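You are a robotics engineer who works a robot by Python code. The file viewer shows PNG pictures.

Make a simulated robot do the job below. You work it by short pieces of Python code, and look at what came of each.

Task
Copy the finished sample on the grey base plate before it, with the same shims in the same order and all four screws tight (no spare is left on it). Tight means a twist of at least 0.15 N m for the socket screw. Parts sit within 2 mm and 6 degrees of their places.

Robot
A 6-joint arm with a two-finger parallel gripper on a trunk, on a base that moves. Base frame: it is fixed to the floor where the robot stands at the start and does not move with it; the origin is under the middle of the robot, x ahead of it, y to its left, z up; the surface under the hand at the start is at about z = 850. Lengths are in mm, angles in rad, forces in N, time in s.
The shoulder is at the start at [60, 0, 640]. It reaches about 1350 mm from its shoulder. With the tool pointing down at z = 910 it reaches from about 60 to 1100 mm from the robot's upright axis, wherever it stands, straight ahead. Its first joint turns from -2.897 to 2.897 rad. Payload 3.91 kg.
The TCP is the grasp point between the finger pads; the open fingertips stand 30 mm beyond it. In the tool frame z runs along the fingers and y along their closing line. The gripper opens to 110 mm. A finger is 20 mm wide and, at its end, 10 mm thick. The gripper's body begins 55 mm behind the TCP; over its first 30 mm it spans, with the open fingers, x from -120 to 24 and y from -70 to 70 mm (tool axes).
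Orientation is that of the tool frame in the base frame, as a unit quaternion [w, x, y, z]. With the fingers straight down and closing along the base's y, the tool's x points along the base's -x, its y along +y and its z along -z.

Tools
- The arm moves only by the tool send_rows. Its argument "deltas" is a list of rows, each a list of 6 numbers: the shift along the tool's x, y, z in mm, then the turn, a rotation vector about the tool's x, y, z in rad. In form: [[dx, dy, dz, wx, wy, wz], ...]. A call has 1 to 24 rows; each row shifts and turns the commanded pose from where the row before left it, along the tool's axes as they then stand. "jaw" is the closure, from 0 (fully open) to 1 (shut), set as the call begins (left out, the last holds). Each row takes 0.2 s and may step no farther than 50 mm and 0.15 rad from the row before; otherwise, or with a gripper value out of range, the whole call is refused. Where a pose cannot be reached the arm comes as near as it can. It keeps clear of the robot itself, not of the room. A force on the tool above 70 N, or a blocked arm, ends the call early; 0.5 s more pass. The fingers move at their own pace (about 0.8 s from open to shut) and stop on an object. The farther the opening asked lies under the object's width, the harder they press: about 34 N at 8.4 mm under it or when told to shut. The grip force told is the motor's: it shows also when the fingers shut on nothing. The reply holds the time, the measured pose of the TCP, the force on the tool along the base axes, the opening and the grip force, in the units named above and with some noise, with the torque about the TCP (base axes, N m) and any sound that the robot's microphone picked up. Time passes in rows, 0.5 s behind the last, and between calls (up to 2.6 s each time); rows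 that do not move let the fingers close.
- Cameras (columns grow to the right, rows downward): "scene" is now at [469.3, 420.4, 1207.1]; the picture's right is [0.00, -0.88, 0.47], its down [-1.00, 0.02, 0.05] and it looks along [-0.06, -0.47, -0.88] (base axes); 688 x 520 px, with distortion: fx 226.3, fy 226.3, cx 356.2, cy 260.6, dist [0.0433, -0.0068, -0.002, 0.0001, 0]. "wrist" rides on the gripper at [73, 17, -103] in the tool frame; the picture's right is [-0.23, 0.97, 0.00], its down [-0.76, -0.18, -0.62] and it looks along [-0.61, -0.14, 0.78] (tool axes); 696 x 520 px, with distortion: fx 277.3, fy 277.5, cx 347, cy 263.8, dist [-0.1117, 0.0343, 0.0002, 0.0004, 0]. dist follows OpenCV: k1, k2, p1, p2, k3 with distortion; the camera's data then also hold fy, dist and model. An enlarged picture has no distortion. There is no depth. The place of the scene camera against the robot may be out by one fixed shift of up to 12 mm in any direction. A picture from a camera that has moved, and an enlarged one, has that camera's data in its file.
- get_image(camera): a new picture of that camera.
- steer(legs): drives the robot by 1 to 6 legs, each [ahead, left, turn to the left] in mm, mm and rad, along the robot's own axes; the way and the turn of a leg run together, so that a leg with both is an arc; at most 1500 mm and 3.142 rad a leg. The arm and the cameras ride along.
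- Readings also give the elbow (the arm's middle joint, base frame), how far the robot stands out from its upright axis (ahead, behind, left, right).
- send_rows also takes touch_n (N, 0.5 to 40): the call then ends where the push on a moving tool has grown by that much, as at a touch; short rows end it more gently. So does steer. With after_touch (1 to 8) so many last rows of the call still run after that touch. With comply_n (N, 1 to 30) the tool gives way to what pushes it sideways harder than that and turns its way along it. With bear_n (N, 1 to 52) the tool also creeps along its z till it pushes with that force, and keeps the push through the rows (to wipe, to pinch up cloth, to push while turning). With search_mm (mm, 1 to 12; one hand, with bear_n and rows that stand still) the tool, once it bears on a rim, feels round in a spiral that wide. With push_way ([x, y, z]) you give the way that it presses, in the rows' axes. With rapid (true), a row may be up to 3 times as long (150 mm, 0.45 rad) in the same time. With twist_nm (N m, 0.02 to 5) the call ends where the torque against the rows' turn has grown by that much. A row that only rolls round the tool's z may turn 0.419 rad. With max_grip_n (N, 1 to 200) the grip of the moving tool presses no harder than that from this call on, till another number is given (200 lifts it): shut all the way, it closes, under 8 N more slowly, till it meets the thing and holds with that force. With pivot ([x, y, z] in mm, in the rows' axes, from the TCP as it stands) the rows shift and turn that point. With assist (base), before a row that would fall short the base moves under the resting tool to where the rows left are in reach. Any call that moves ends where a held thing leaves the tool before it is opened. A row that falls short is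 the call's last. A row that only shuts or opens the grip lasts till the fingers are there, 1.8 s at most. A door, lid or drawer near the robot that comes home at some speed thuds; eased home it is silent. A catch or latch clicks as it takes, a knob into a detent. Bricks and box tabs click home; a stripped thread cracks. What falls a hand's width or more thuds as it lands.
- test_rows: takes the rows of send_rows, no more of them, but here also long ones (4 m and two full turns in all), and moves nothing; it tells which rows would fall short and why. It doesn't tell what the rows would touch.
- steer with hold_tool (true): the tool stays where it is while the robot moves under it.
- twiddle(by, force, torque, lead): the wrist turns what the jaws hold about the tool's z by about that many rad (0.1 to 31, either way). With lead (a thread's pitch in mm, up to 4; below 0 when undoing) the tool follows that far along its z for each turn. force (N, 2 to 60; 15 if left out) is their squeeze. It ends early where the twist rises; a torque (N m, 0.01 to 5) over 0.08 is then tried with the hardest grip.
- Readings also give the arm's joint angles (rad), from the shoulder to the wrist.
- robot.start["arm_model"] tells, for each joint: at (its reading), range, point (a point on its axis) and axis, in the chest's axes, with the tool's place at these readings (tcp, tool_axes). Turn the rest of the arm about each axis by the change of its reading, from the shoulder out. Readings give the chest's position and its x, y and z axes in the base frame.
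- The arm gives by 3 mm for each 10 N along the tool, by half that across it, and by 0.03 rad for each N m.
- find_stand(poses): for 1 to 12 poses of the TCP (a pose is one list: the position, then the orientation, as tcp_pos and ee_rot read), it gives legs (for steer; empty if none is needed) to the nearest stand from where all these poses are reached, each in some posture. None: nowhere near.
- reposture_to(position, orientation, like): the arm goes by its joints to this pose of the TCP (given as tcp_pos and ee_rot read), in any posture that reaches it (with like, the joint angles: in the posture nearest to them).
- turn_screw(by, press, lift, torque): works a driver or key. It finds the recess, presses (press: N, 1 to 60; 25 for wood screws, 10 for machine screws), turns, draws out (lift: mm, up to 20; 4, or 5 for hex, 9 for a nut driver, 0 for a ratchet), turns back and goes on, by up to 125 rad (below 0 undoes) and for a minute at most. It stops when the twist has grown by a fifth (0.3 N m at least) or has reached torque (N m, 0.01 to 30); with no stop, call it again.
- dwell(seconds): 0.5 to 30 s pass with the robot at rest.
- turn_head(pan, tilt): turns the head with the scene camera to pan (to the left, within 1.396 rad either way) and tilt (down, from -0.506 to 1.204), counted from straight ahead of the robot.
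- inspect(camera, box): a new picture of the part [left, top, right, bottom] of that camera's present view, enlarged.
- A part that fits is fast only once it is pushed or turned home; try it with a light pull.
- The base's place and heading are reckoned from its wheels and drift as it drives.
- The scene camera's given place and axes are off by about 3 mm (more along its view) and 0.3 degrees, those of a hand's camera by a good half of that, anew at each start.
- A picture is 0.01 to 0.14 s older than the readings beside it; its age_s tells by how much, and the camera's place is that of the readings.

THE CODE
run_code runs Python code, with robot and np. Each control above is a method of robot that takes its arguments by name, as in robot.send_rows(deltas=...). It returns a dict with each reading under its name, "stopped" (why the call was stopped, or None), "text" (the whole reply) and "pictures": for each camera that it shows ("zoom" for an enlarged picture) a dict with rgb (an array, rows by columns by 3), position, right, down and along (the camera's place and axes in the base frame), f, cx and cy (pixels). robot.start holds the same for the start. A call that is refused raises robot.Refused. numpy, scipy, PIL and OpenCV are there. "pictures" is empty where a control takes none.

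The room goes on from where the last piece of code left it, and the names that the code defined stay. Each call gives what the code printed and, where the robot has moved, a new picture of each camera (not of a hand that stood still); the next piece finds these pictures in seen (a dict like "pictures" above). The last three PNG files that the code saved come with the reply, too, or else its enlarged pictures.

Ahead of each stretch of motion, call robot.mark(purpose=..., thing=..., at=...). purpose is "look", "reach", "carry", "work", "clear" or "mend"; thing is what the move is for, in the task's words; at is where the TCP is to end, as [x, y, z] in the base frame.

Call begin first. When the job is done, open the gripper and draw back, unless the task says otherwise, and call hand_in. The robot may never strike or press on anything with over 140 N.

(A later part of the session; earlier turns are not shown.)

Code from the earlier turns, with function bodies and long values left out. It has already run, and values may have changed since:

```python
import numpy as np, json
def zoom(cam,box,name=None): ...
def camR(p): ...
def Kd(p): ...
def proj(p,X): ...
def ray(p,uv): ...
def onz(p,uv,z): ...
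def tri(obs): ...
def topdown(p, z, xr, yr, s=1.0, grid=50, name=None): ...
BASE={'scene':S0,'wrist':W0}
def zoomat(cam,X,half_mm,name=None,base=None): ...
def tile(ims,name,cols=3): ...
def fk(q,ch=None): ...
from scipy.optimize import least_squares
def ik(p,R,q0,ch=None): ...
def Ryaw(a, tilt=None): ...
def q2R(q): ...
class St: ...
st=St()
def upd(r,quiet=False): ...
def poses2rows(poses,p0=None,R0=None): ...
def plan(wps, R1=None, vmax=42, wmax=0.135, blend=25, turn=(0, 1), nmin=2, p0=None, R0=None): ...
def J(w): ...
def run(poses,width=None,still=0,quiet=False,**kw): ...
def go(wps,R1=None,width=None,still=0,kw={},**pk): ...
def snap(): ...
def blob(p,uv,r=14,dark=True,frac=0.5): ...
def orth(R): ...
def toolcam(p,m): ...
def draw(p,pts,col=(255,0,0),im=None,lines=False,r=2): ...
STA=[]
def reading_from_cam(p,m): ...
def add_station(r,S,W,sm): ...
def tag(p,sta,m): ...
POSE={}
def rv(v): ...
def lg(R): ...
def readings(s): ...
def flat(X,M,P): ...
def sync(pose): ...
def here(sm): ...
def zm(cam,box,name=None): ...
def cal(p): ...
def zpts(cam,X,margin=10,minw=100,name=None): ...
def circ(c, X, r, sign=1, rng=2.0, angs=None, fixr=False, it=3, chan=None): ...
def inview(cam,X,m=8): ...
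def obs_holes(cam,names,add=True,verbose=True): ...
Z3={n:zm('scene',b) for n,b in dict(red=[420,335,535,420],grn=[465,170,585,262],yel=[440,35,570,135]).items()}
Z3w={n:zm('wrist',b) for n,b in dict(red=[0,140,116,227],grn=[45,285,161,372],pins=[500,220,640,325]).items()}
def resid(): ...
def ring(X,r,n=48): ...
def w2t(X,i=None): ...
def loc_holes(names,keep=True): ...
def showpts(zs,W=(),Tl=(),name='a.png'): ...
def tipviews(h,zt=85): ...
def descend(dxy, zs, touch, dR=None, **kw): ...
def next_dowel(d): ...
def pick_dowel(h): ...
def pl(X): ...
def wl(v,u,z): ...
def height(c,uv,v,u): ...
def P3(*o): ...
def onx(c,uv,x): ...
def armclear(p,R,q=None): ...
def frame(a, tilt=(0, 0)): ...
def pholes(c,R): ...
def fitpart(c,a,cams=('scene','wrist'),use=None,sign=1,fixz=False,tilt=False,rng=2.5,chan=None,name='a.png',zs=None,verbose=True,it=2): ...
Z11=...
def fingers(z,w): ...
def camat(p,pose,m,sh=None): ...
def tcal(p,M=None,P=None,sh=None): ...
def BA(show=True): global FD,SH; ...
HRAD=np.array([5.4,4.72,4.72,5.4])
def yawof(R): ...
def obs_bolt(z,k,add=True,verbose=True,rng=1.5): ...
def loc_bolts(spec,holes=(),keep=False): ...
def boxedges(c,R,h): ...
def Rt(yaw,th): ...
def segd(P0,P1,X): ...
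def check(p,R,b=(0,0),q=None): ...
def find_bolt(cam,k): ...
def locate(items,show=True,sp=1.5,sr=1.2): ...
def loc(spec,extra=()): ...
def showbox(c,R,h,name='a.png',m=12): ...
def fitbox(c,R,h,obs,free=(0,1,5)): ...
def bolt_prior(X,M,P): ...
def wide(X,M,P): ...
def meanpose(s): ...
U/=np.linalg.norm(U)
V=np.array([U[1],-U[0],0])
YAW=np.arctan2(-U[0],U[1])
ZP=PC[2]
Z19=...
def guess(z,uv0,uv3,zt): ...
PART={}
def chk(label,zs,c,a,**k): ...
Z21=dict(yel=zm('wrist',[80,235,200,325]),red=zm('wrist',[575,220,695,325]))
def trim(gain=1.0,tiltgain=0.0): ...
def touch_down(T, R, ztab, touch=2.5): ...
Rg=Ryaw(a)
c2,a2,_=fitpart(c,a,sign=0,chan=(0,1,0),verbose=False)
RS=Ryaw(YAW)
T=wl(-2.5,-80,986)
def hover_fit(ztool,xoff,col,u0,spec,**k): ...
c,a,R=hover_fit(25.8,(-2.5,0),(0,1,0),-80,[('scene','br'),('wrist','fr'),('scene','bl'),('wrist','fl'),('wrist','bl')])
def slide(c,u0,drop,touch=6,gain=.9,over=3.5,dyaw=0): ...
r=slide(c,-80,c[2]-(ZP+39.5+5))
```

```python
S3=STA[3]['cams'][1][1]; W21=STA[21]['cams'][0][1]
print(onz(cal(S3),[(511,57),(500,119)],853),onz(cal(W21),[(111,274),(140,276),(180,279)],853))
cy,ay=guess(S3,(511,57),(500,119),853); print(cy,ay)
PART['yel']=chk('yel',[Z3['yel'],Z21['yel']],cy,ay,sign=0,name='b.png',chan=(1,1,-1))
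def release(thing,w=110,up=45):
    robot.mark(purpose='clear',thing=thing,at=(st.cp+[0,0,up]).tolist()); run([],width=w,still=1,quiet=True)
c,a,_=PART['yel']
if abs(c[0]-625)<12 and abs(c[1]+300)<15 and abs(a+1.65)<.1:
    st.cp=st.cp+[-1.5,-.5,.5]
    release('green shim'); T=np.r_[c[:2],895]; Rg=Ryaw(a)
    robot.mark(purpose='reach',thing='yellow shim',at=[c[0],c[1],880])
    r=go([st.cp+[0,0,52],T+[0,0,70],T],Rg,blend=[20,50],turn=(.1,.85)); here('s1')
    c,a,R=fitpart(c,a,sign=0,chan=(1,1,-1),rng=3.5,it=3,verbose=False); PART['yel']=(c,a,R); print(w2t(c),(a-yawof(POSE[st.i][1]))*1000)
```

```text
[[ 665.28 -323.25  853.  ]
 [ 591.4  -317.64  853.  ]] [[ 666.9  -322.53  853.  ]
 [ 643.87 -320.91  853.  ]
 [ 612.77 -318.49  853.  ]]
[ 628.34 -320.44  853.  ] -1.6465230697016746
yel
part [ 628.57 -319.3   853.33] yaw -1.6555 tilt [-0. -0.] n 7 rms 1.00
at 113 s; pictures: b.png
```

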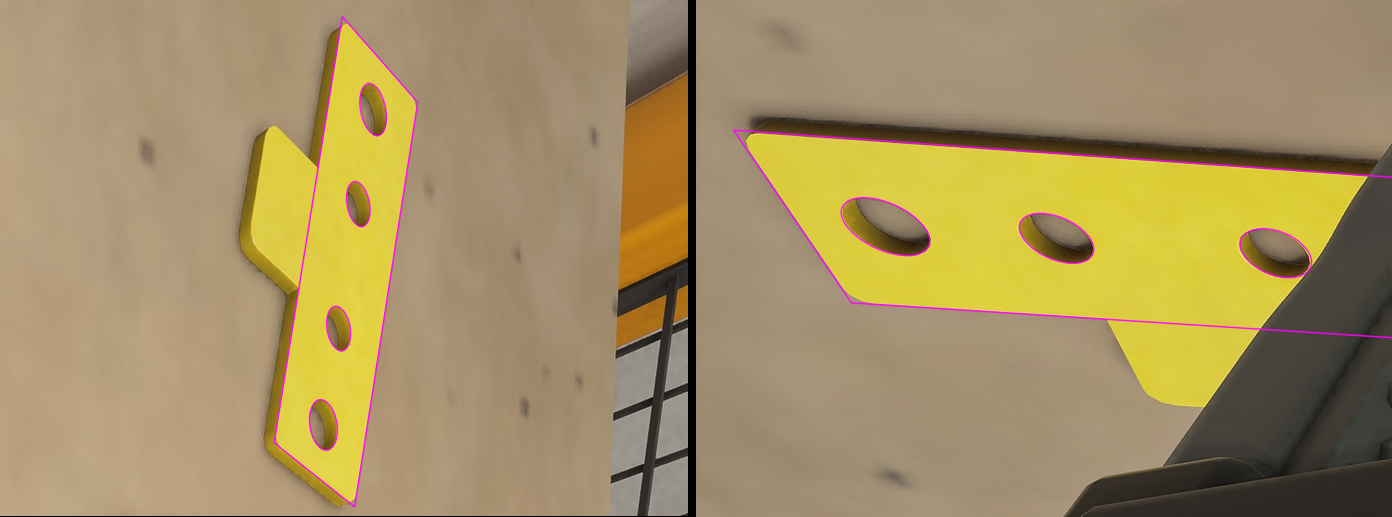

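```python
print(P3((S3,(494,152)),(W21,(263,290))),onz(cal(W21),[(262,297),(263,283)],860))
st.cp=st.cp+[-1.5,-.5,.5]
release('green shim'); T=np.r_[c[:2],897]; Rg=Ryaw(a)
robot.mark(purpose='reach',thing='yellow shim',at=[c[0],c[1],880])
r=go([st.cp+[0,0,52],T+[0,0,70],T],Rg,blend=[20,50],turn=(.1,.85)); here('s1')
c,a,R=fitpart(c,a,sign=0,chan=(1,1,-1),rng=3.5,it=3,verbose=False); PART['yel']=(c,a,R); print(w2t(c),(a-yawof(POSE[st.i][1]))*1000)
```

```text
(array([ 550.27, -310.96,  855.23]), [0.37, 0.37]) [[ 550.74 -308.3   860.  ]
 [ 547.46 -322.14  860.  ]]
t 118.9 p [ 626.5 -319.9  898.7] err [-2.07 -0.6   1.7 ] rerr(mrad) [-2.83  0.12  1.26] F [0.3, 0.3, -0.8] T [0.0, -0.04, -0.03] w 110.0 g 0.1 stop None
    ["joints allow a turn about the tool's z of: [1.571, -4.363]"]
station 25 [ 626.39 -319.8   898.8 ] off cmd [-2.17 -0.5   1.8 ] [-3.49 -0.02  1.69]
part [ 627.91 -318.87  852.32] yaw -1.6560 tilt [-0. -0.] n 8 rms 0.12
[ 1.22  1.42 46.48] -2.1347868948582427
at 119 s; pictures: scene, wrist, a.png
```

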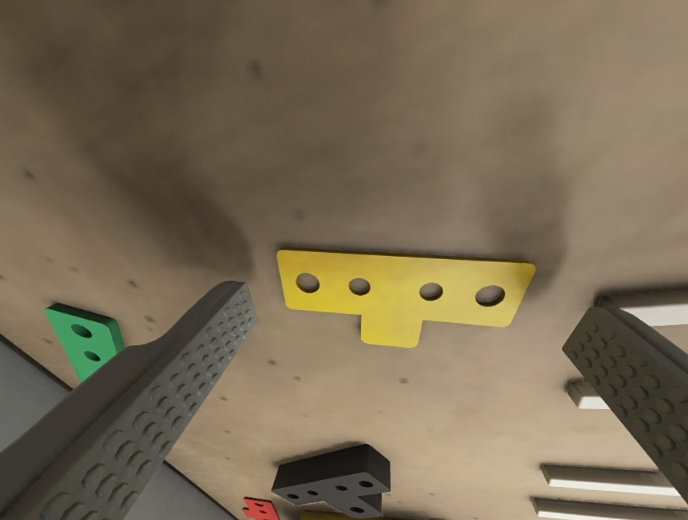

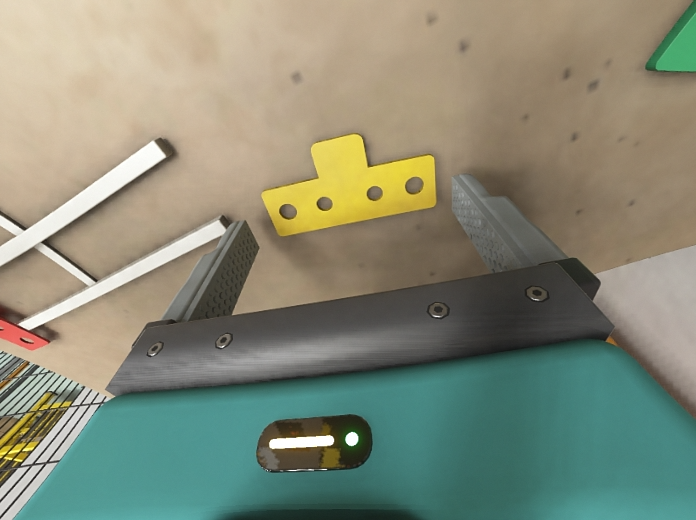

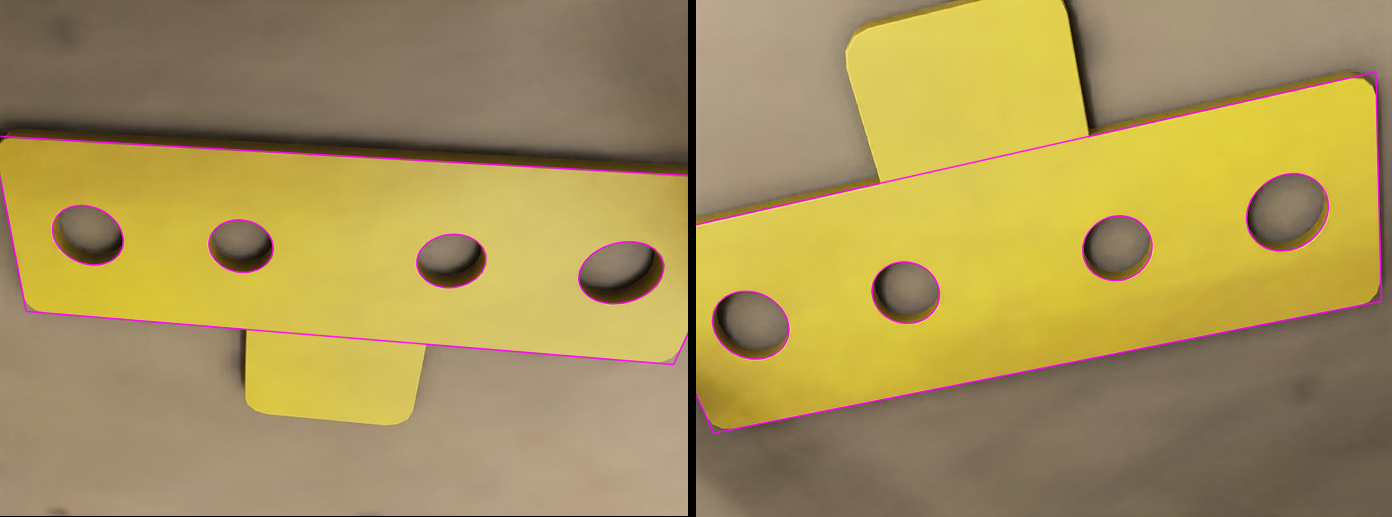

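```python
Z25=dict(red2=zm('scene',[215,433,330,520]),brk2=zm('scene',[265,420,400,520]),S=BASE['scene'])
trim(.9,.3); Rg=Ryaw(a); T=c-R[:,0]*2.5
r=touch_down(T,Rg,849.5)
r=run([],width=0,still=2)
assert 96<r['width']<103
T=wl(-2.5,-80,986)
robot.mark(purpose='carry',thing='yellow shim',at=wl(-2.5,-80,950).tolist())
r=go([st.cp+[0,0,45],wl(80,-190,990),T+[0,0,8],T],RS,blend=[22,60,8],turn=(.08,.85),vmax=32)
here('s1')
SP_R=[('scene','br'),('wrist','fr'),('scene','bl'),('wrist','fl'),('wrist','bl')]
c,a,R=hover_fit(27.7,(-2.5,0),(1,1,-1),-80,SP_R)
```

```text
t 121.5 p [ 628.8 -315.5  880.7] err [0.67 0.88 5.28] rerr(mrad) [-2.83  0.12  1.7 ] F [-1.1, -0.4, 2.0] T [-0.03, -0.1, -0.05] w 109.9 g 0.1 stop stopped in row 10: the force on the tool changed by as much as was asked; the commanded pose now lies on the row's line, as far along as the tool got
    ["joints allow a turn about the tool's z of: [1.571, -4.363]", "stopped in row 10: the force on the tool changed by as much as was asked; the commanded pose now lies on the row's line, as far along as the tool got"]
t 122.4 p [ 629.3 -316.   880.7] err [1.17 0.38 0.  ] rerr(mrad) [-4.3  -1.23 -1.12] F [0.1, -0.1, 0.9] T [0.05, 0.01, 0.02] w 98.6 g 33.6 stop None
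    ['mean force: [-0.28, -0.33, 1.75]', "joints allow a turn about the tool's z of: [1.571, -4.363]"]
t 127.6 p [289.1  19.5 983.3] err [ 0.97  0.66 -2.7 ] rerr(mrad) [ 2.26 -3.86 -3.59] F [0.0, -0.4, -1.9] T [0.0, 0.02, 0.02] w 98.6 g 34.2 stop None
    ["joints allow a turn about the tool's z of: [2.793, -3.142]"]
station 26 [288.97  18.77 983.85] off cmd [ 0.84 -0.07 -2.15] [ 2.57 -3.21 -3.55]
   scene br [-0.84  0.36] 2.90 0.05 
   wrist fr [-0.81  0.11] 2.97 0.02 
   wrist bl [-1.33 -0.11] 2.80 0.08 
located [289.81  18.7  984.1 ] vs readings [ 0.83 -0.07  0.24 -0.16 -0.55 -1.45] off cmd [ 1.67 -0.14 -1.9 ] [ 2.42 -3.76 -5.  ] n 3 rms 0.21
part [292.86  19.36 956.17] yaw 0.1235 tilt [0.78 0.  ] n 8 rms 0.25
offset V,U [ 2.26 -0.1 ] top z 956.1735868471086 yaw -8.155364221299754 tool [-3.    0.22 27.93]
at 128 s; pictures: scene, wrist, a.png
```

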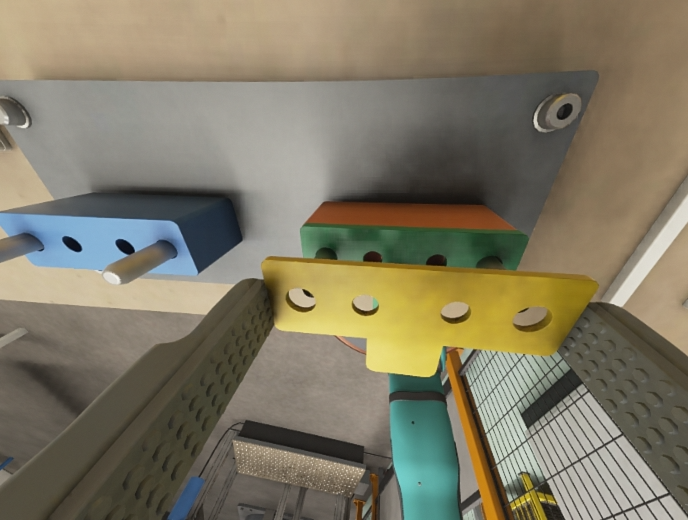

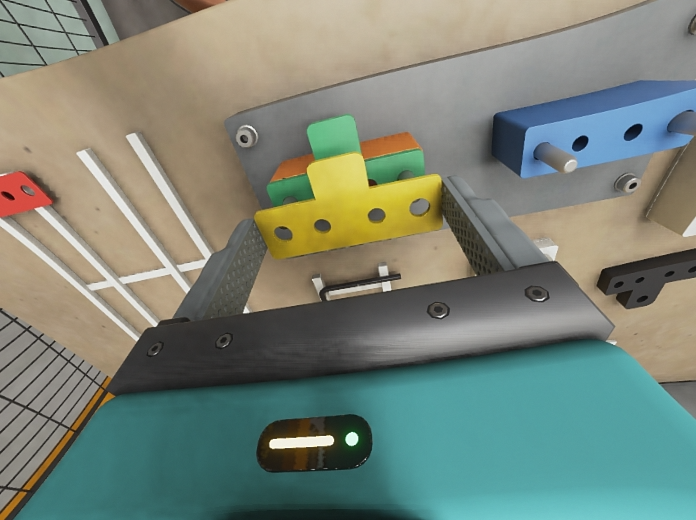

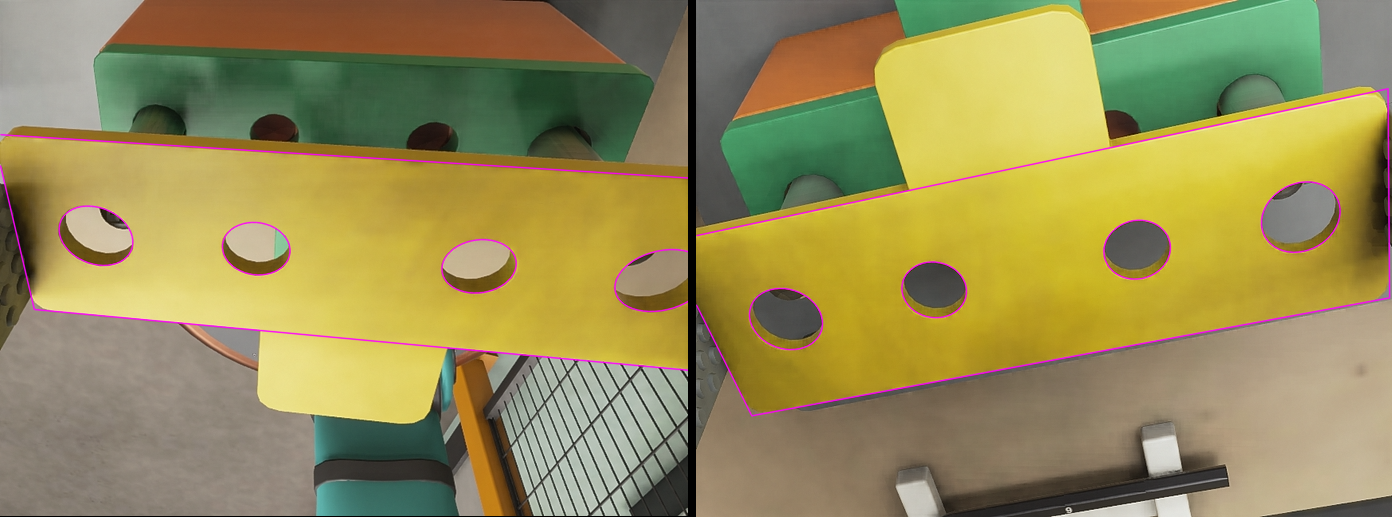

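```python
r=slide(c,-80,c[2]-(ZP+47.3),touch=5,dyaw=.006)
here('s1'); print(POSE[st.i][0][2]-27.93-ZP)
cr,ar=guess(S3,(456,386),(498,369),863); print(cr,ar)
PART['red1']=chk('red1',[Z3['red'],Z3w['red'],Z21['red']],cr,ar,sign=0,name='b.png',chan=(1,-1,0))
```

```text
t 130.8 p [287.1  19.7 951.6] err [0.99 1.04 2.46] rerr(mrad) [ 2.27 -3.85 -1.61] F [-0.6, 0.1, 0.1] T [0.03, -0.01, -0.01] w 98.6 g 34.1 stop stopped in row 13: the force on the tool changed by as much as was asked; the commanded pose now lies on the row's line, as far along as the tool got
    ["joints allow a turn about the tool's z of: [2.793, -3.142]", "stopped in row 13: the force on the tool changed by as much as was asked; the commanded pose now lies on the row's line, as far along as the tool got"]
station 27 [287.89  19.01 951.29] off cmd [ 1.79  0.35 -0.31] [ 2.16 -2.69 -1.45]
47.84692260773534
[ 289.91 -313.62  863.  ] 0.11884293066499121
red1
part [ 287.39 -318.99  859.78] yaw 0.1365 tilt [ 0.01 -0.  ] n 10 rms 1.94
at 131 s; pictures: scene, wrist
```

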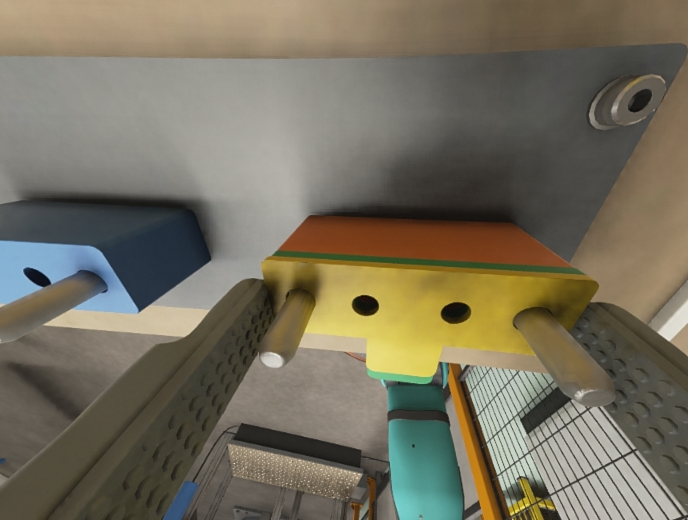

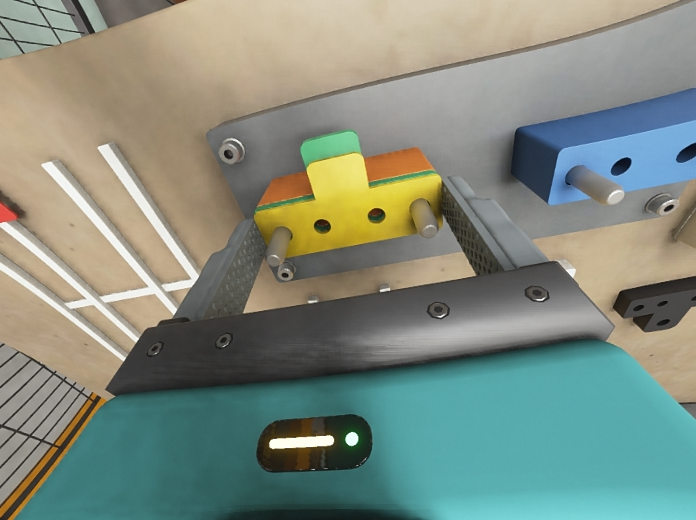

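```python
st.cp=st.cp+[1,0,-.5]
release('yellow shim'); c,a,R=PART['red1']; T=np.r_[c[:2]-R[:2,0]*1.5,900]; Rg=Ryaw(a)
robot.mark(purpose='reach',thing='red shim',at=[c[0],c[1],887])
r=go([st.cp+[0,0,46],wl(0,-220,995),T+[0,0,50],T],Rg,blend=[18,50,30]); here('s1')
c,a,R=fitpart(c,a,sign=0,chan=(1,-1,0),rng=3.5,it=3,verbose=True); PART['red1']=(c,a,R); print(w2t(c),(a-yawof(POSE[st.i][1]))*1000)
```

```text
t 134.5 p [ 286.2 -318.4  899.4] err [ 0.29  0.79 -0.6 ] rerr(mrad) [ 2.13 -1.86 -0.49] F [-0.2, -0.2, 0.7] T [0.01, 0.02, 0.01] w 110.1 g 0.1 stop None
    ["joints allow a turn about the tool's z of: [3.665, -2.269]"]
station 28 [ 286.26 -318.91  899.76] off cmd [ 0.35  0.28 -0.24] [ 3.11 -0.42 -0.17]
   s1 0 [0.05 0.09] r 4.87 e 0.12 REJ
   s1 1 [0.11 0.03] r 4.20 e 0.13 REJ
   s1 2 [0.11 0.07] r 4.10 e 0.15 REJ
   s1 3 [-0.12  0.27] r 4.55 e 0.06 REJ
   w 0 [0.01 0.02] r 5.13 e 0.10 
   w 1 [-0.01 -0.03] r 4.40 e 0.09 
   w 2 [-0.01  0.  ] r 4.37 e 0.09 
   w 3 [0.   0.01] r 5.01 e 0.11 
part [ 286.81 -319.76  858.17] yaw 0.1317 tilt [0. 0.] n 4 rms 0.18
[-0.39 -1.04 41.59] -4.670239097009005
at 134 s; pictures: scene, wrist, a.png
```

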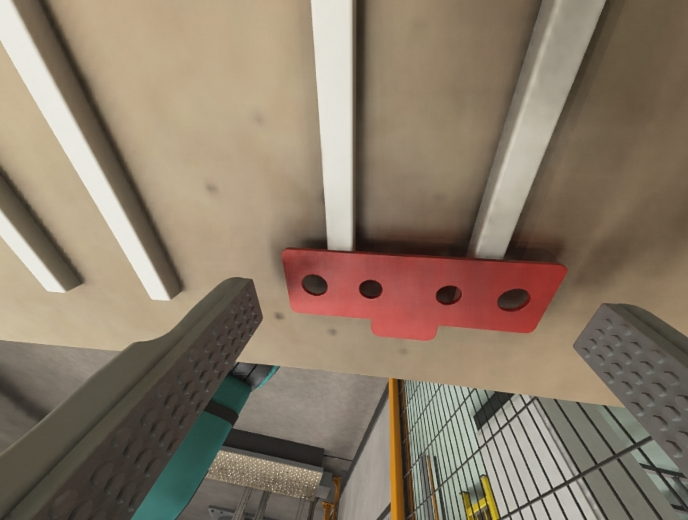

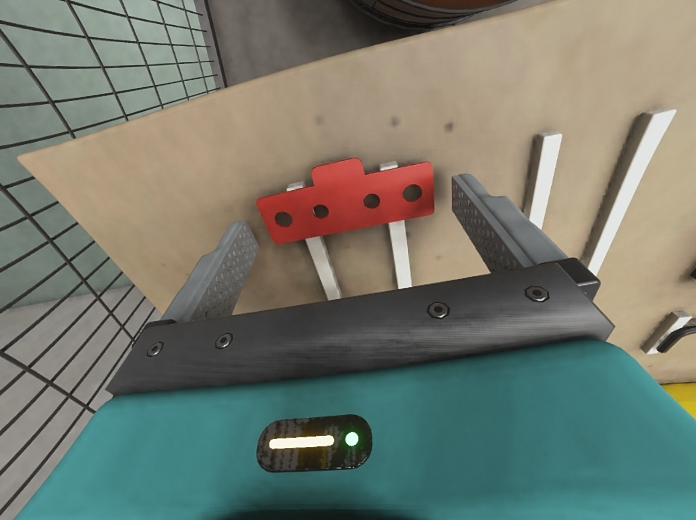

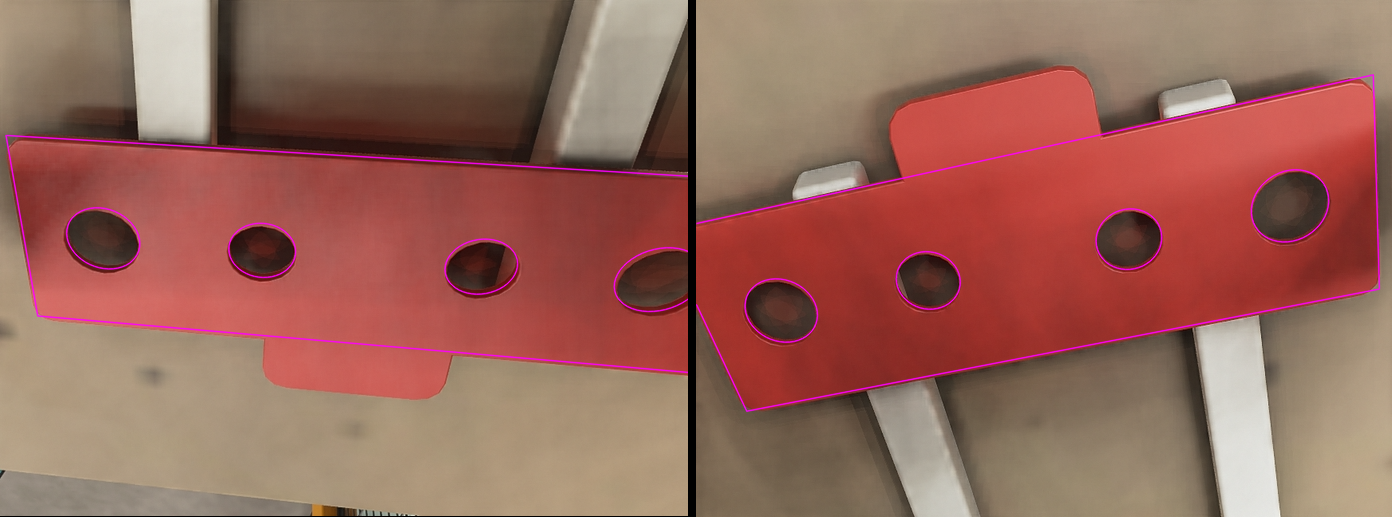

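```python
_src_fit=fitpart
def fitpart(c,a,cams=('scene','wrist'),use=None,sign=1,fixz=False,tilt=False,rng=2.5,chan=None,name='a.png',zs=None,verbose=True,it=2,etol=.12,rtol=.45):
    c=np.array(c,float); x=np.r_[c,a,0,0]
    if zs is None: zs=[zpts(cam,np.r_[pholes(c,frame(a))+9,pholes(c,frame(a))-9],14) for cam in cams]
    for k in range(it):
        R=frame(x[3],x[4:]); obs=[]
        for zi,z in enumerate(zs):
            cz=cal(z); Hh,Ww=z['rgb'].shape[:2]
            for j,X in enumerate(pholes(x[:3],R)):
                if use is not None and j not in use[zi]: continue
                u=proj(cz,X)[0]
                if not(10<u[0]<Ww-10 and 10<u[1]<Hh-10): continue
                Y,r,e=circ(cz,X,HRAD[j],sign,rng if k==0 else 1.3,chan=chan)
                ok=e<etol and abs(r-HRAD[j])<rtol
                if verbose and k==it-1: print('  ',z['m'],j,(Y-X)[:2],'r %.2f e %.2f'%(r,e),'' if ok else 'REJ')
                if ok: obs.append((cz,j,proj(cz,Y)[0]))
        def f(y):
            P=pholes(y[:3],frame(y[3],y[4:])); r=[(proj(cz,P[j])[0]-uv)/.5 for cz,j,uv in obs]
            return np.concatenate(r+[[(y[2]-c[2])/(.01 if fixz else 5),y[4]/(.05 if tilt else 1e-4),y[5]/1e-4,(y[3]-a)/.2,(y[0]-c[0])/20,(y[1]-c[1])/20]])
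        s=least_squares(f,x,x_scale=[1,1,1,.01,.01,.01]); s=least_squares(f,s.x,loss='soft_l1',f_scale=2,x_scale=[1,1,1,.01,.01,.01]); x=s.x
    R=frame(x[3],x[4:]); ims=[]
    for z in zs:
        im=None
        for X,r in zip(pholes(x[:3],R),HRAD): im=draw(cal(z),ring(X,r),im=im,lines=True,col=(255,0,255))
        im=draw(cal(z),x[:3]+np.array([[16,50,0],[16,-50,0],[-16,-50,0],[-16,50,0],[16,50,0]])@R.T,im=im,lines=True,col=(255,0,255)); ims.append(im)
    if name: tile(ims,name,len(ims))
    print('part',x[:3],'yaw %.4f'%x[3],'tilt',x[4:]*1000,'n',len(obs),'rms %.2f'%np.sqrt(np.mean(s.fun[:2*len(obs)]**2)))
    return x[:3],x[3],R
c,a,R=fitpart(c,a,sign=1,chan=(1,-1,0),etol=.25,rtol=1,verbose=False); print(w2t(c))
trim(.8,.3); Rg=Ryaw(a); T=c-R[:,0]*1.5+[0,0,27.5]
r=go([T+[0,0,7],T],Rg,vmax=5,blend=3)
r=run([],width=0,still=2)
assert 96<r['width']<103
T=wl(-1.5,-80,985)
robot.mark(purpose='carry',thing='red shim',at=wl(-1.5,-80,951).tolist())
r=go([st.cp+[0,0,45],wl(-10,-230,990),T+[0,0,8],T],RS,blend=[22,60,8],vmax=30)
here('s1')
c,a,R=hover_fit(27.5,(-1.5,0),(1,-1,0),-80,SP_R,etol=.25,rtol=1,it=3)
```

```text
part [ 286.84 -319.76  858.11] yaw 0.1323 tilt [0. 0.] n 8 rms 0.35
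[-0.42 -1.05 41.65]
t 135.9 p [ 285.7 -320.   886.5] err [ 0.35 -0.04  0.89] rerr(mrad) [ 2.13 -1.86  3.72] F [-0.6, 0.4, -0.7] T [-0.01, -0.03, 0.03] w 110.1 g 0.0 stop None
    ["joints allow a turn about the tool's z of: [3.665, -2.269]"]
t 137.0 p [ 286.  -320.3  886.4] err [ 0.65 -0.34  0.79] rerr(mrad) [ 2.    0.13 -0.27] F [0.3, 0.1, 0.1] T [0.03, -0.02, 0.0] w 98.6 g 33.9 stop None
    ['mean force: [-0.02, -0.28, 0.02]', "joints allow a turn about the tool's z of: [3.665, -2.269]"]
t 140.8 p [288.2  18.9 984.4] err [-0.92 -0.07 -0.6 ] rerr(mrad) [2.   0.13 0.4 ] F [0.1, -0.9, -0.5] T [-0.01, -0.01, -0.02] w 98.6 g 34.4 stop None
    ["joints allow a turn about the tool's z of: [2.793, -3.142]"]
station 29 [288.53  18.34 984.8 ] off cmd [-0.59 -0.63 -0.2 ] [ 2.27  0.69 -0.59]
   scene br [-0.42  0.32] 2.90 0.05 
   wrist fr [-0.33  0.06] 2.98 0.02 
   wrist bl [-0.81  0.12] 2.80 0.07 
located [288.91  18.24 984.87] vs readings [ 0.38 -0.1   0.07 -0.22 -0.91 -1.41] off cmd [-0.21 -0.73 -0.13] [ 2.05 -0.22 -2.01] n 3 rms 0.44
part [290.09  18.46 958.33] yaw 0.1270 tilt [2.44 0.  ] n 8 rms 1.51
offset V,U [-0.61 -0.63] top z 958.3281185762535 yaw -4.715078601524564 tool [-1.18  0.01 26.54]
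at 141 s; pictures: scene, wrist, a.png
```

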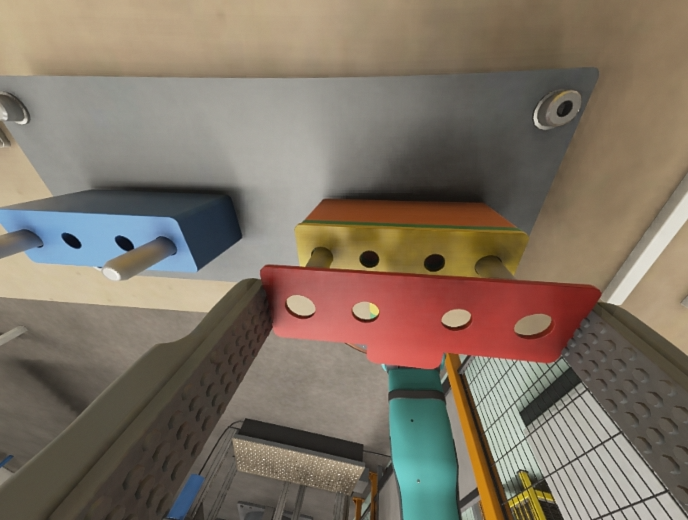

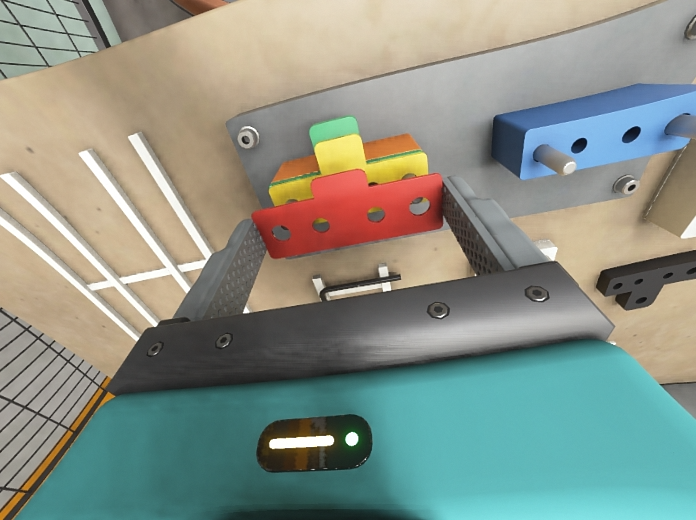

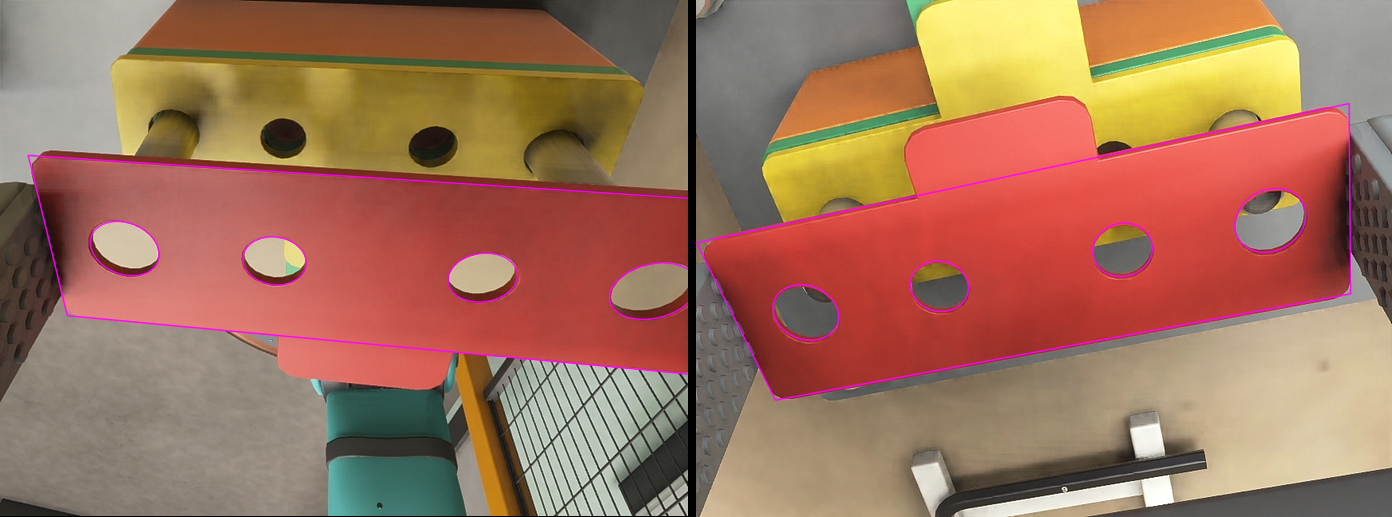

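```python
r=slide(c,-80,c[2]-(ZP+49.3),touch=5,dyaw=.004)
here('s1'); print(POSE[st.i][0][2]-26.54-ZP)
W11=Z11['W']; cb,ab=guess(Z11['ws'],(216,370),(398,270),865.5); print(cb,ab)
for z in (Z11['ws'],Z11['brk_s'],Z11['brk_w']): print(z['sta'],z['m'])
PART['brk2']=chk('brk2',[Z11['brk_w'],Z19['brk2'],Z25['brk2']],cb,ab,sign=1,name='b.png')
zc=zpts('scene',[wl(0,-135,925),wl(0,-25,925)],20,name='c.png')
```

```text
t 143.8 p [290.   18.3 954. ] err [ 0.4  -1.31  6.02] rerr(mrad) [ 2.    0.14 -3.6 ] F [-0.6, -0.3, -0.1] T [-0.03, -0.01, -0.03] w 98.6 g 34.2 stop stopped in row 13: the force on the tool changed by as much as was asked; the commanded pose now lies on the row's line, as far along as the tool got
    ["joints allow a turn about the tool's z of: [2.793, -3.142]", "stopped in row 13: the force on the tool changed by as much as was asked; the commanded pose now lies on the row's line, as far along as the tool got"]
station 30 [290.27  18.65 953.81] off cmd [ 0.67 -0.96 -0.19] [ 1.62 -0.07 -4.37]
51.75635737648918
[ 682.39 -137.22  865.5 ] 2.1486195105402794
11 w
11 s1
11 w
brk2
part [ 681.54 -137.19  865.8 ] yaw 2.1478 tilt [-0.  0.] n 12 rms 5.42
at 144 s; pictures: scene, wrist, c.png
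```

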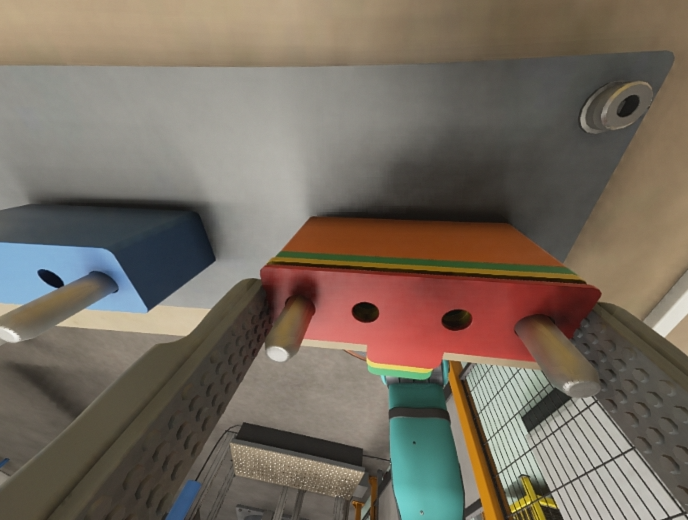

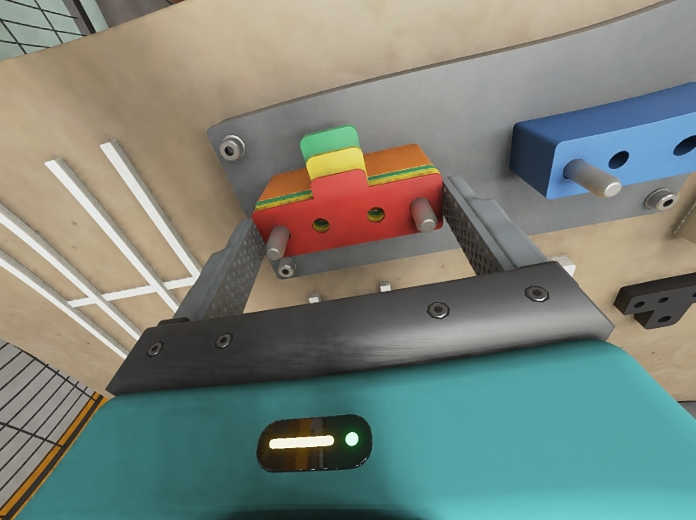

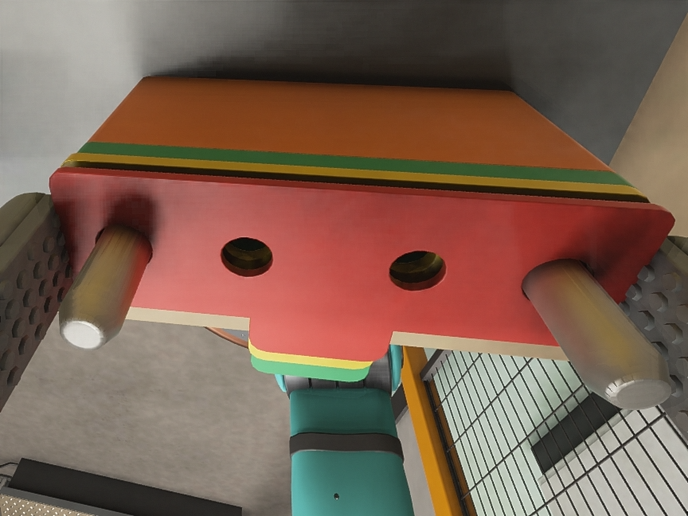

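```python
def hand_pts(w):
    P=[]
    for s in(-1,1):
        for x in(-10,10):
            for z,t in((30,10),(10,10),(8,17),(-20,17),(-55,17)): P+=[(x,s*(w/2),z),(x,s*(w/2+t),z)]
        for x in(-24,0,24):
            for z in(-55,-80,-110,-135): P+=[(x,s*60,z),(x,s*30,z),(x,0,z)]
    for a in np.linspace(0,6.28,12):
        for z in(-140,-180,-220,-260): P.append((62*np.cos(a),62*np.sin(a),z))
        for b in(-.8,0,.8): P.append((73+26*np.cos(a)*np.cos(b),17+26*np.sin(a)*np.cos(b),-103+26*np.sin(b)))
    poly=np.array([(-40,-52),(-55,-28),(-72,-33),(-118,-110),(-110,-165),(-40,-135)],float)
    for i in range(len(poly)):
        for t in np.linspace(0,1,5):
            x,z=poly[i]*(1-t)+poly[(i+1)%len(poly)]*t
            for y in(-35,-10,15,45): P.append((x,y,z))
    return np.array(P,float)
OBST={'pedestal':(268,427,-177,177,940),'splate':(285,415,-160,160,975),'stackR':(298,398,-130,-30,1041),'stackL':(298,398,30,130,1041),'pinL':(370,390,70,90,1076),'padR':(370,390,-90,-70,1053),
      'myR':(-42,56,-130,-30,950),'myL':(-42,56,30,130,950),'screws':(95,115,215,385,942),'holder':(35,125,205,400,888),'pins':(125,160,30,130,915)}
def clear(ps,w,skip=(),extra=None):
    HP=hand_pts(w) if extra is None else np.r_[hand_pts(w),extra]; out={}
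    for p,R in ps:
        X=p+HP@R.T; Q=pl(X); z=X[:,2]
        for k,(v0,v1,u0,u1,zt) in OBST.items():
            if k in skip: continue
            d=np.sqrt(np.maximum(0,np.maximum(v0-Q[:,0],Q[:,0]-v1))**2+np.maximum(0,np.maximum(u0-Q[:,1],Q[:,1]-u1))**2+np.maximum(0,z-zt)**2).min()
            out[k]=min(out.get(k,1e9),d)
    return {k:round(float(v)) for k,v in out.items() if v<60}
c,a,R=PART['brk2']; Rg=Ryaw(a-np.pi/2); T=np.r_[(c+R[:,0]*19.5)[:2],908]
ps=plan([st.cp+[0,0,46],wl(140,-300,1000),T+[0,0,55],T],Rg,blend=[18,80,35],turn=(.1,.8))
print(len(ps),clear(ps[2:],100),clear([(T-[0,0,26],Rg)],100),robot.test_rows(deltas=poses2rows(ps))['text'])
print(check(T-[0,0,26],Rg,(-130,-100)))
```

```text
16 {'pedestal': 20, 'splate': 29, 'stackR': 60, 'myR': 20} {'pedestal': 15, 'splate': 29} every row is in reach
q [ 0.03  0.27  0.    1.59 -0.    1.28 -0.6 ] e 0.0 table 167 forearm-sample 145 elbow [ 133. -107. 1199.]
at 144 s; pictures: scene, wrist
```

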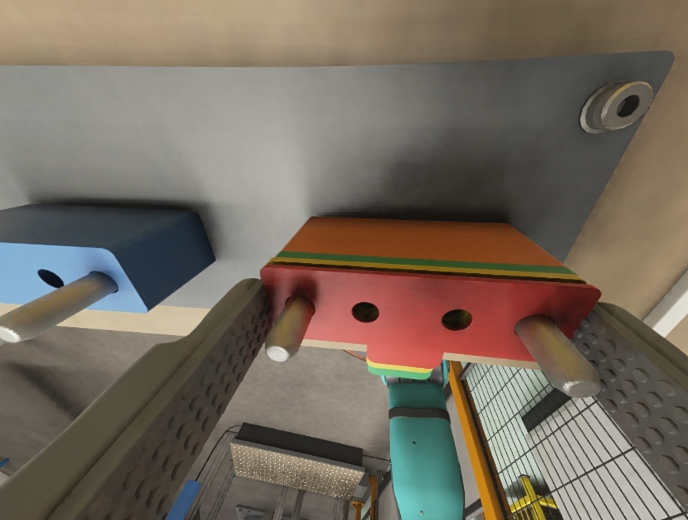

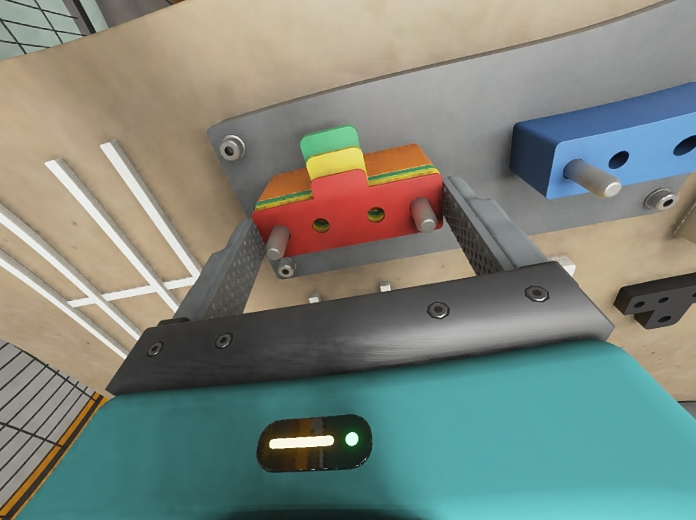

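```python
release('red shim'); T[2]=922
robot.mark(purpose='reach',thing='bracket',at=[T[0],T[1],883])
r=go([st.cp+[0,0,46],wl(140,-300,1000),T+[0,0,55],T],Rg,blend=[18,80,35],turn=(.1,.8)); here('s1')
c,a,R=fitpart(c,a,sign=1,rng=3.5,it=3); PART['brk2']=(c,a,R); print(w2t(c),(a-np.pi/2-yawof(POSE[st.i][1]))*1000)
zt=zpts('wrist',[c+R@np.array([x,y,0]) for x in(-16,58) for y in(-50,50)],8)
im=topdown(cal(zt),c[2],(c[0]-75,c[0]+65),(c[1]-60,c[1]+75),5,grid=20,name='b.png')
Z31=dict(S=BASE['scene'],W=BASE['wrist'])
```

```text
t 148.1 p [ 670.6 -121.   921. ] err [-0.3  -0.15 -1.  ] rerr(mrad) [-5.75 -1.71 -1.21] F [-0.2, -0.5, 0.3] T [0.0, -0.01, -0.03] w 110.0 g 0.1 stop None
    ["joints allow a turn about the tool's z of: [3.491, -2.269]"]
station 31 [ 670.86 -121.39  921.38] off cmd [-0.04 -0.54 -0.62] [-3.88 -0.83 -2.2 ]
   s1 0 [-0.01 -0.01] r 5.32 e 0.02 
   s1 1 [-0.   -0.01] r 4.62 e 0.02 
   s1 2 [-0. -0.] r 4.64 e 0.02 
   s1 3 [0.02 0.01] r 5.34 e 0.02 
   w 0 [-0.01 -0.  ] r 5.34 e 0.02 
   w 1 [-0.02 -0.01] r 4.64 e 0.02 
   w 2 [-0.01  0.01] r 4.63 e 0.02 
   w 3 [-0.01  0.  ] r 5.32 e 0.02 
part [ 681.61 -136.84  864.94] yaw 2.1485 tilt [0. 0.] n 8 rms 0.10
[ -0.7  -18.61  56.51] 2.838486009880681
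at 148 s; pictures: scene, wrist, a.png, b.png
```

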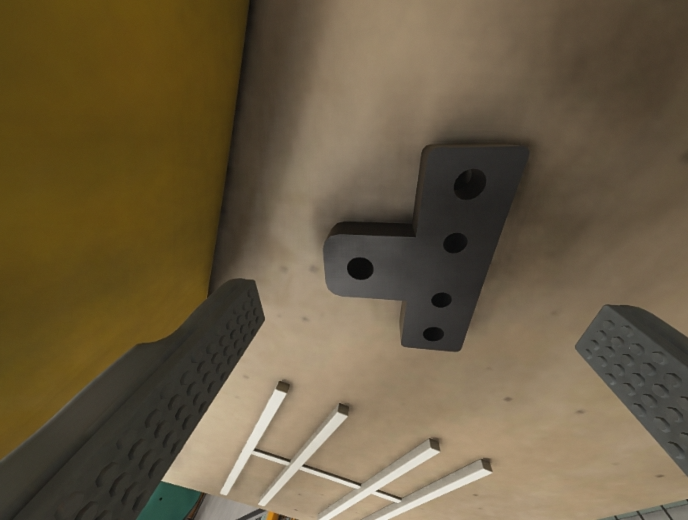

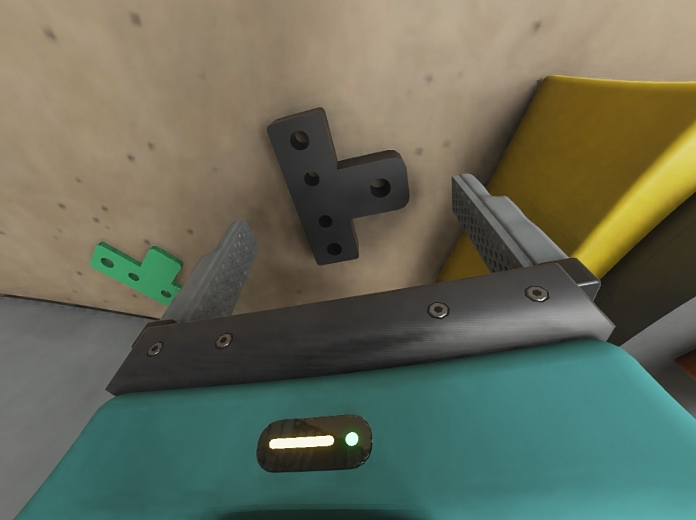

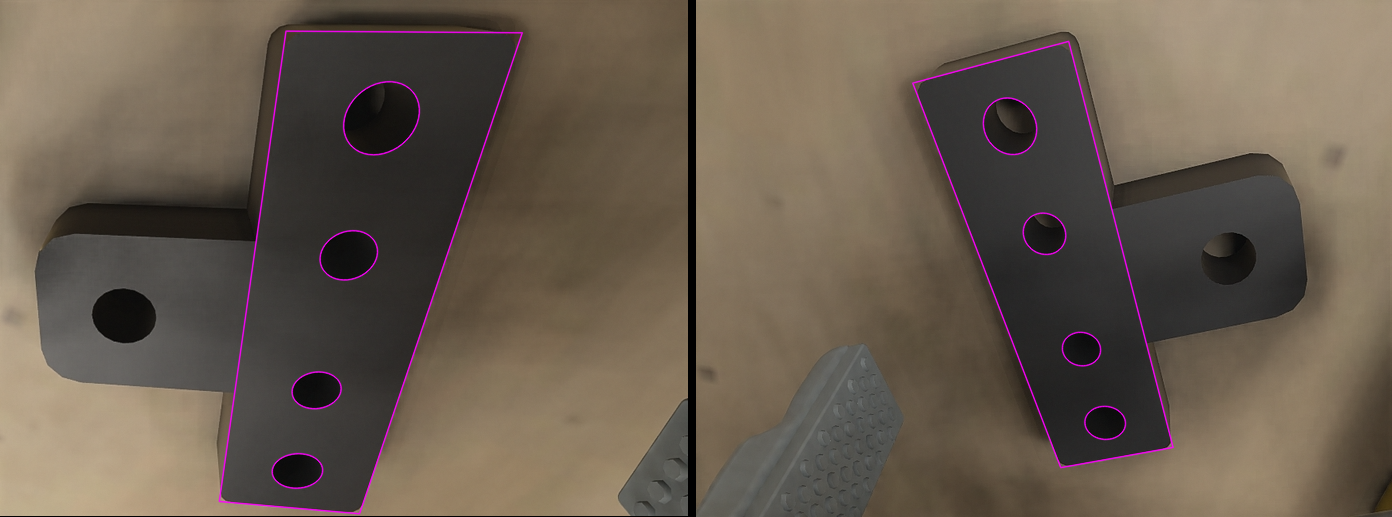

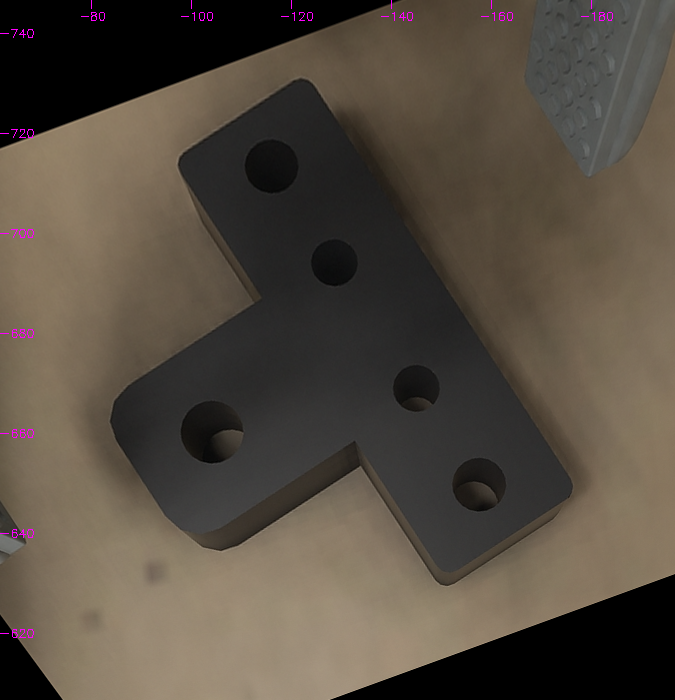

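```python
trim(.8,.3); Rg=Ryaw(a-np.pi/2); T=np.r_[(c+R[:,0]*20)[:2],883]
r=run(plan([T+[0,0,25],T],Rg,vmax=5,blend=5,turn=(0,.4)),width=92,touch_n=4)
assert not r['stopped']
r=run([],width=0,still=2)
assert 68<r['width']<75
RW=Ryaw(YAW-np.pi/2); T2=wl(20,-80,989)
ps=plan([st.cp+[0,0,50],wl(200,-300,975),wl(40,-160,998),T2+[0,0,8],T2],RW,blend=[25,70,40,8],turn=(.2,.9),vmax=32)
print(clear(ps,72))
robot.mark(purpose='carry',thing='bracket',at=wl(20,-80,958).tolist())
r=run(ps); here('s1')
SP_RW=[('scene','br'),('scene','fr'),('wrist','br'),('wrist','fr'),('scene','bl')]
c,a,R=hover_fit(18,(0,-20),None,-80,SP_RW,it=3)
```

```text
t 150.5 p [ 670.3 -119.   883.6] err [-0.39  1.09  0.6 ] rerr(mrad) [-3.83 -1.14 -1.86] F [0.5, 1.0, 0.5] T [0.01, 0.0, -0.01] w 92.0 g 0.1 stop None
    ["joints allow a turn about the tool's z of: [3.491, -2.269]"]
t 151.2 p [ 670.8 -119.4  883.5] err [0.11 0.69 0.5 ] rerr(mrad) [-4.4   0.78 -3.77] F [-0.3, 0.7, 0.3] T [0.06, 0.12, -0.04] w 71.7 g 33.9 stop None
    ['mean force: [-0.46, -0.05, 0.76]', "joints allow a turn about the tool's z of: [3.491, -2.269]"]
{'pedestal': 14, 'splate': 28, 'stackR': 57, 'myR': 9}
t 156.4 p [309.4  22.6 989.1] err [-1.04  0.81  0.1 ] rerr(mrad) [-1.13 -4.33  2.78] F [0.6, -0.4, -5.1] T [-0.03, -0.02, 0.0] w 71.7 g 34.1 stop None
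    ["joints allow a turn about the tool's z of: [1.222, -4.712]"]
station 32 [309.2   22.32 988.5 ] off cmd [-1.24  0.52 -0.5 ] [-0.31 -6.63  3.94]
   scene br [-1.11  0.88] 2.97 0.02 
   scene fr [-0.97  0.69] 2.98 0.02 
   wrist br [ 0.31 -4.23] 3.05 0.23 REJ
   wrist fr [ 2.71 -2.9 ] 3.32 0.21 REJ
   scene bl [-1.53  0.47] 2.95 0.03 
located [310.34  21.54 988.64] vs readings [ 1.14 -0.77  0.14  0.03 -0.28 -1.74] off cmd [-0.09 -0.25 -0.36] [-0.28 -6.9   2.19] n 3 rms 0.29
part [290.5   19.09 970.1 ] yaw 0.1363 tilt [-5.59  0.  ] n 8 rms 0.14
offset V,U [-0.12 -0.06] top z 970.104218826769 yaw 4.66158650118309 tool [  0.24 -20.12  18.4 ]
at 156 s; pictures: scene, wrist, a.png
```

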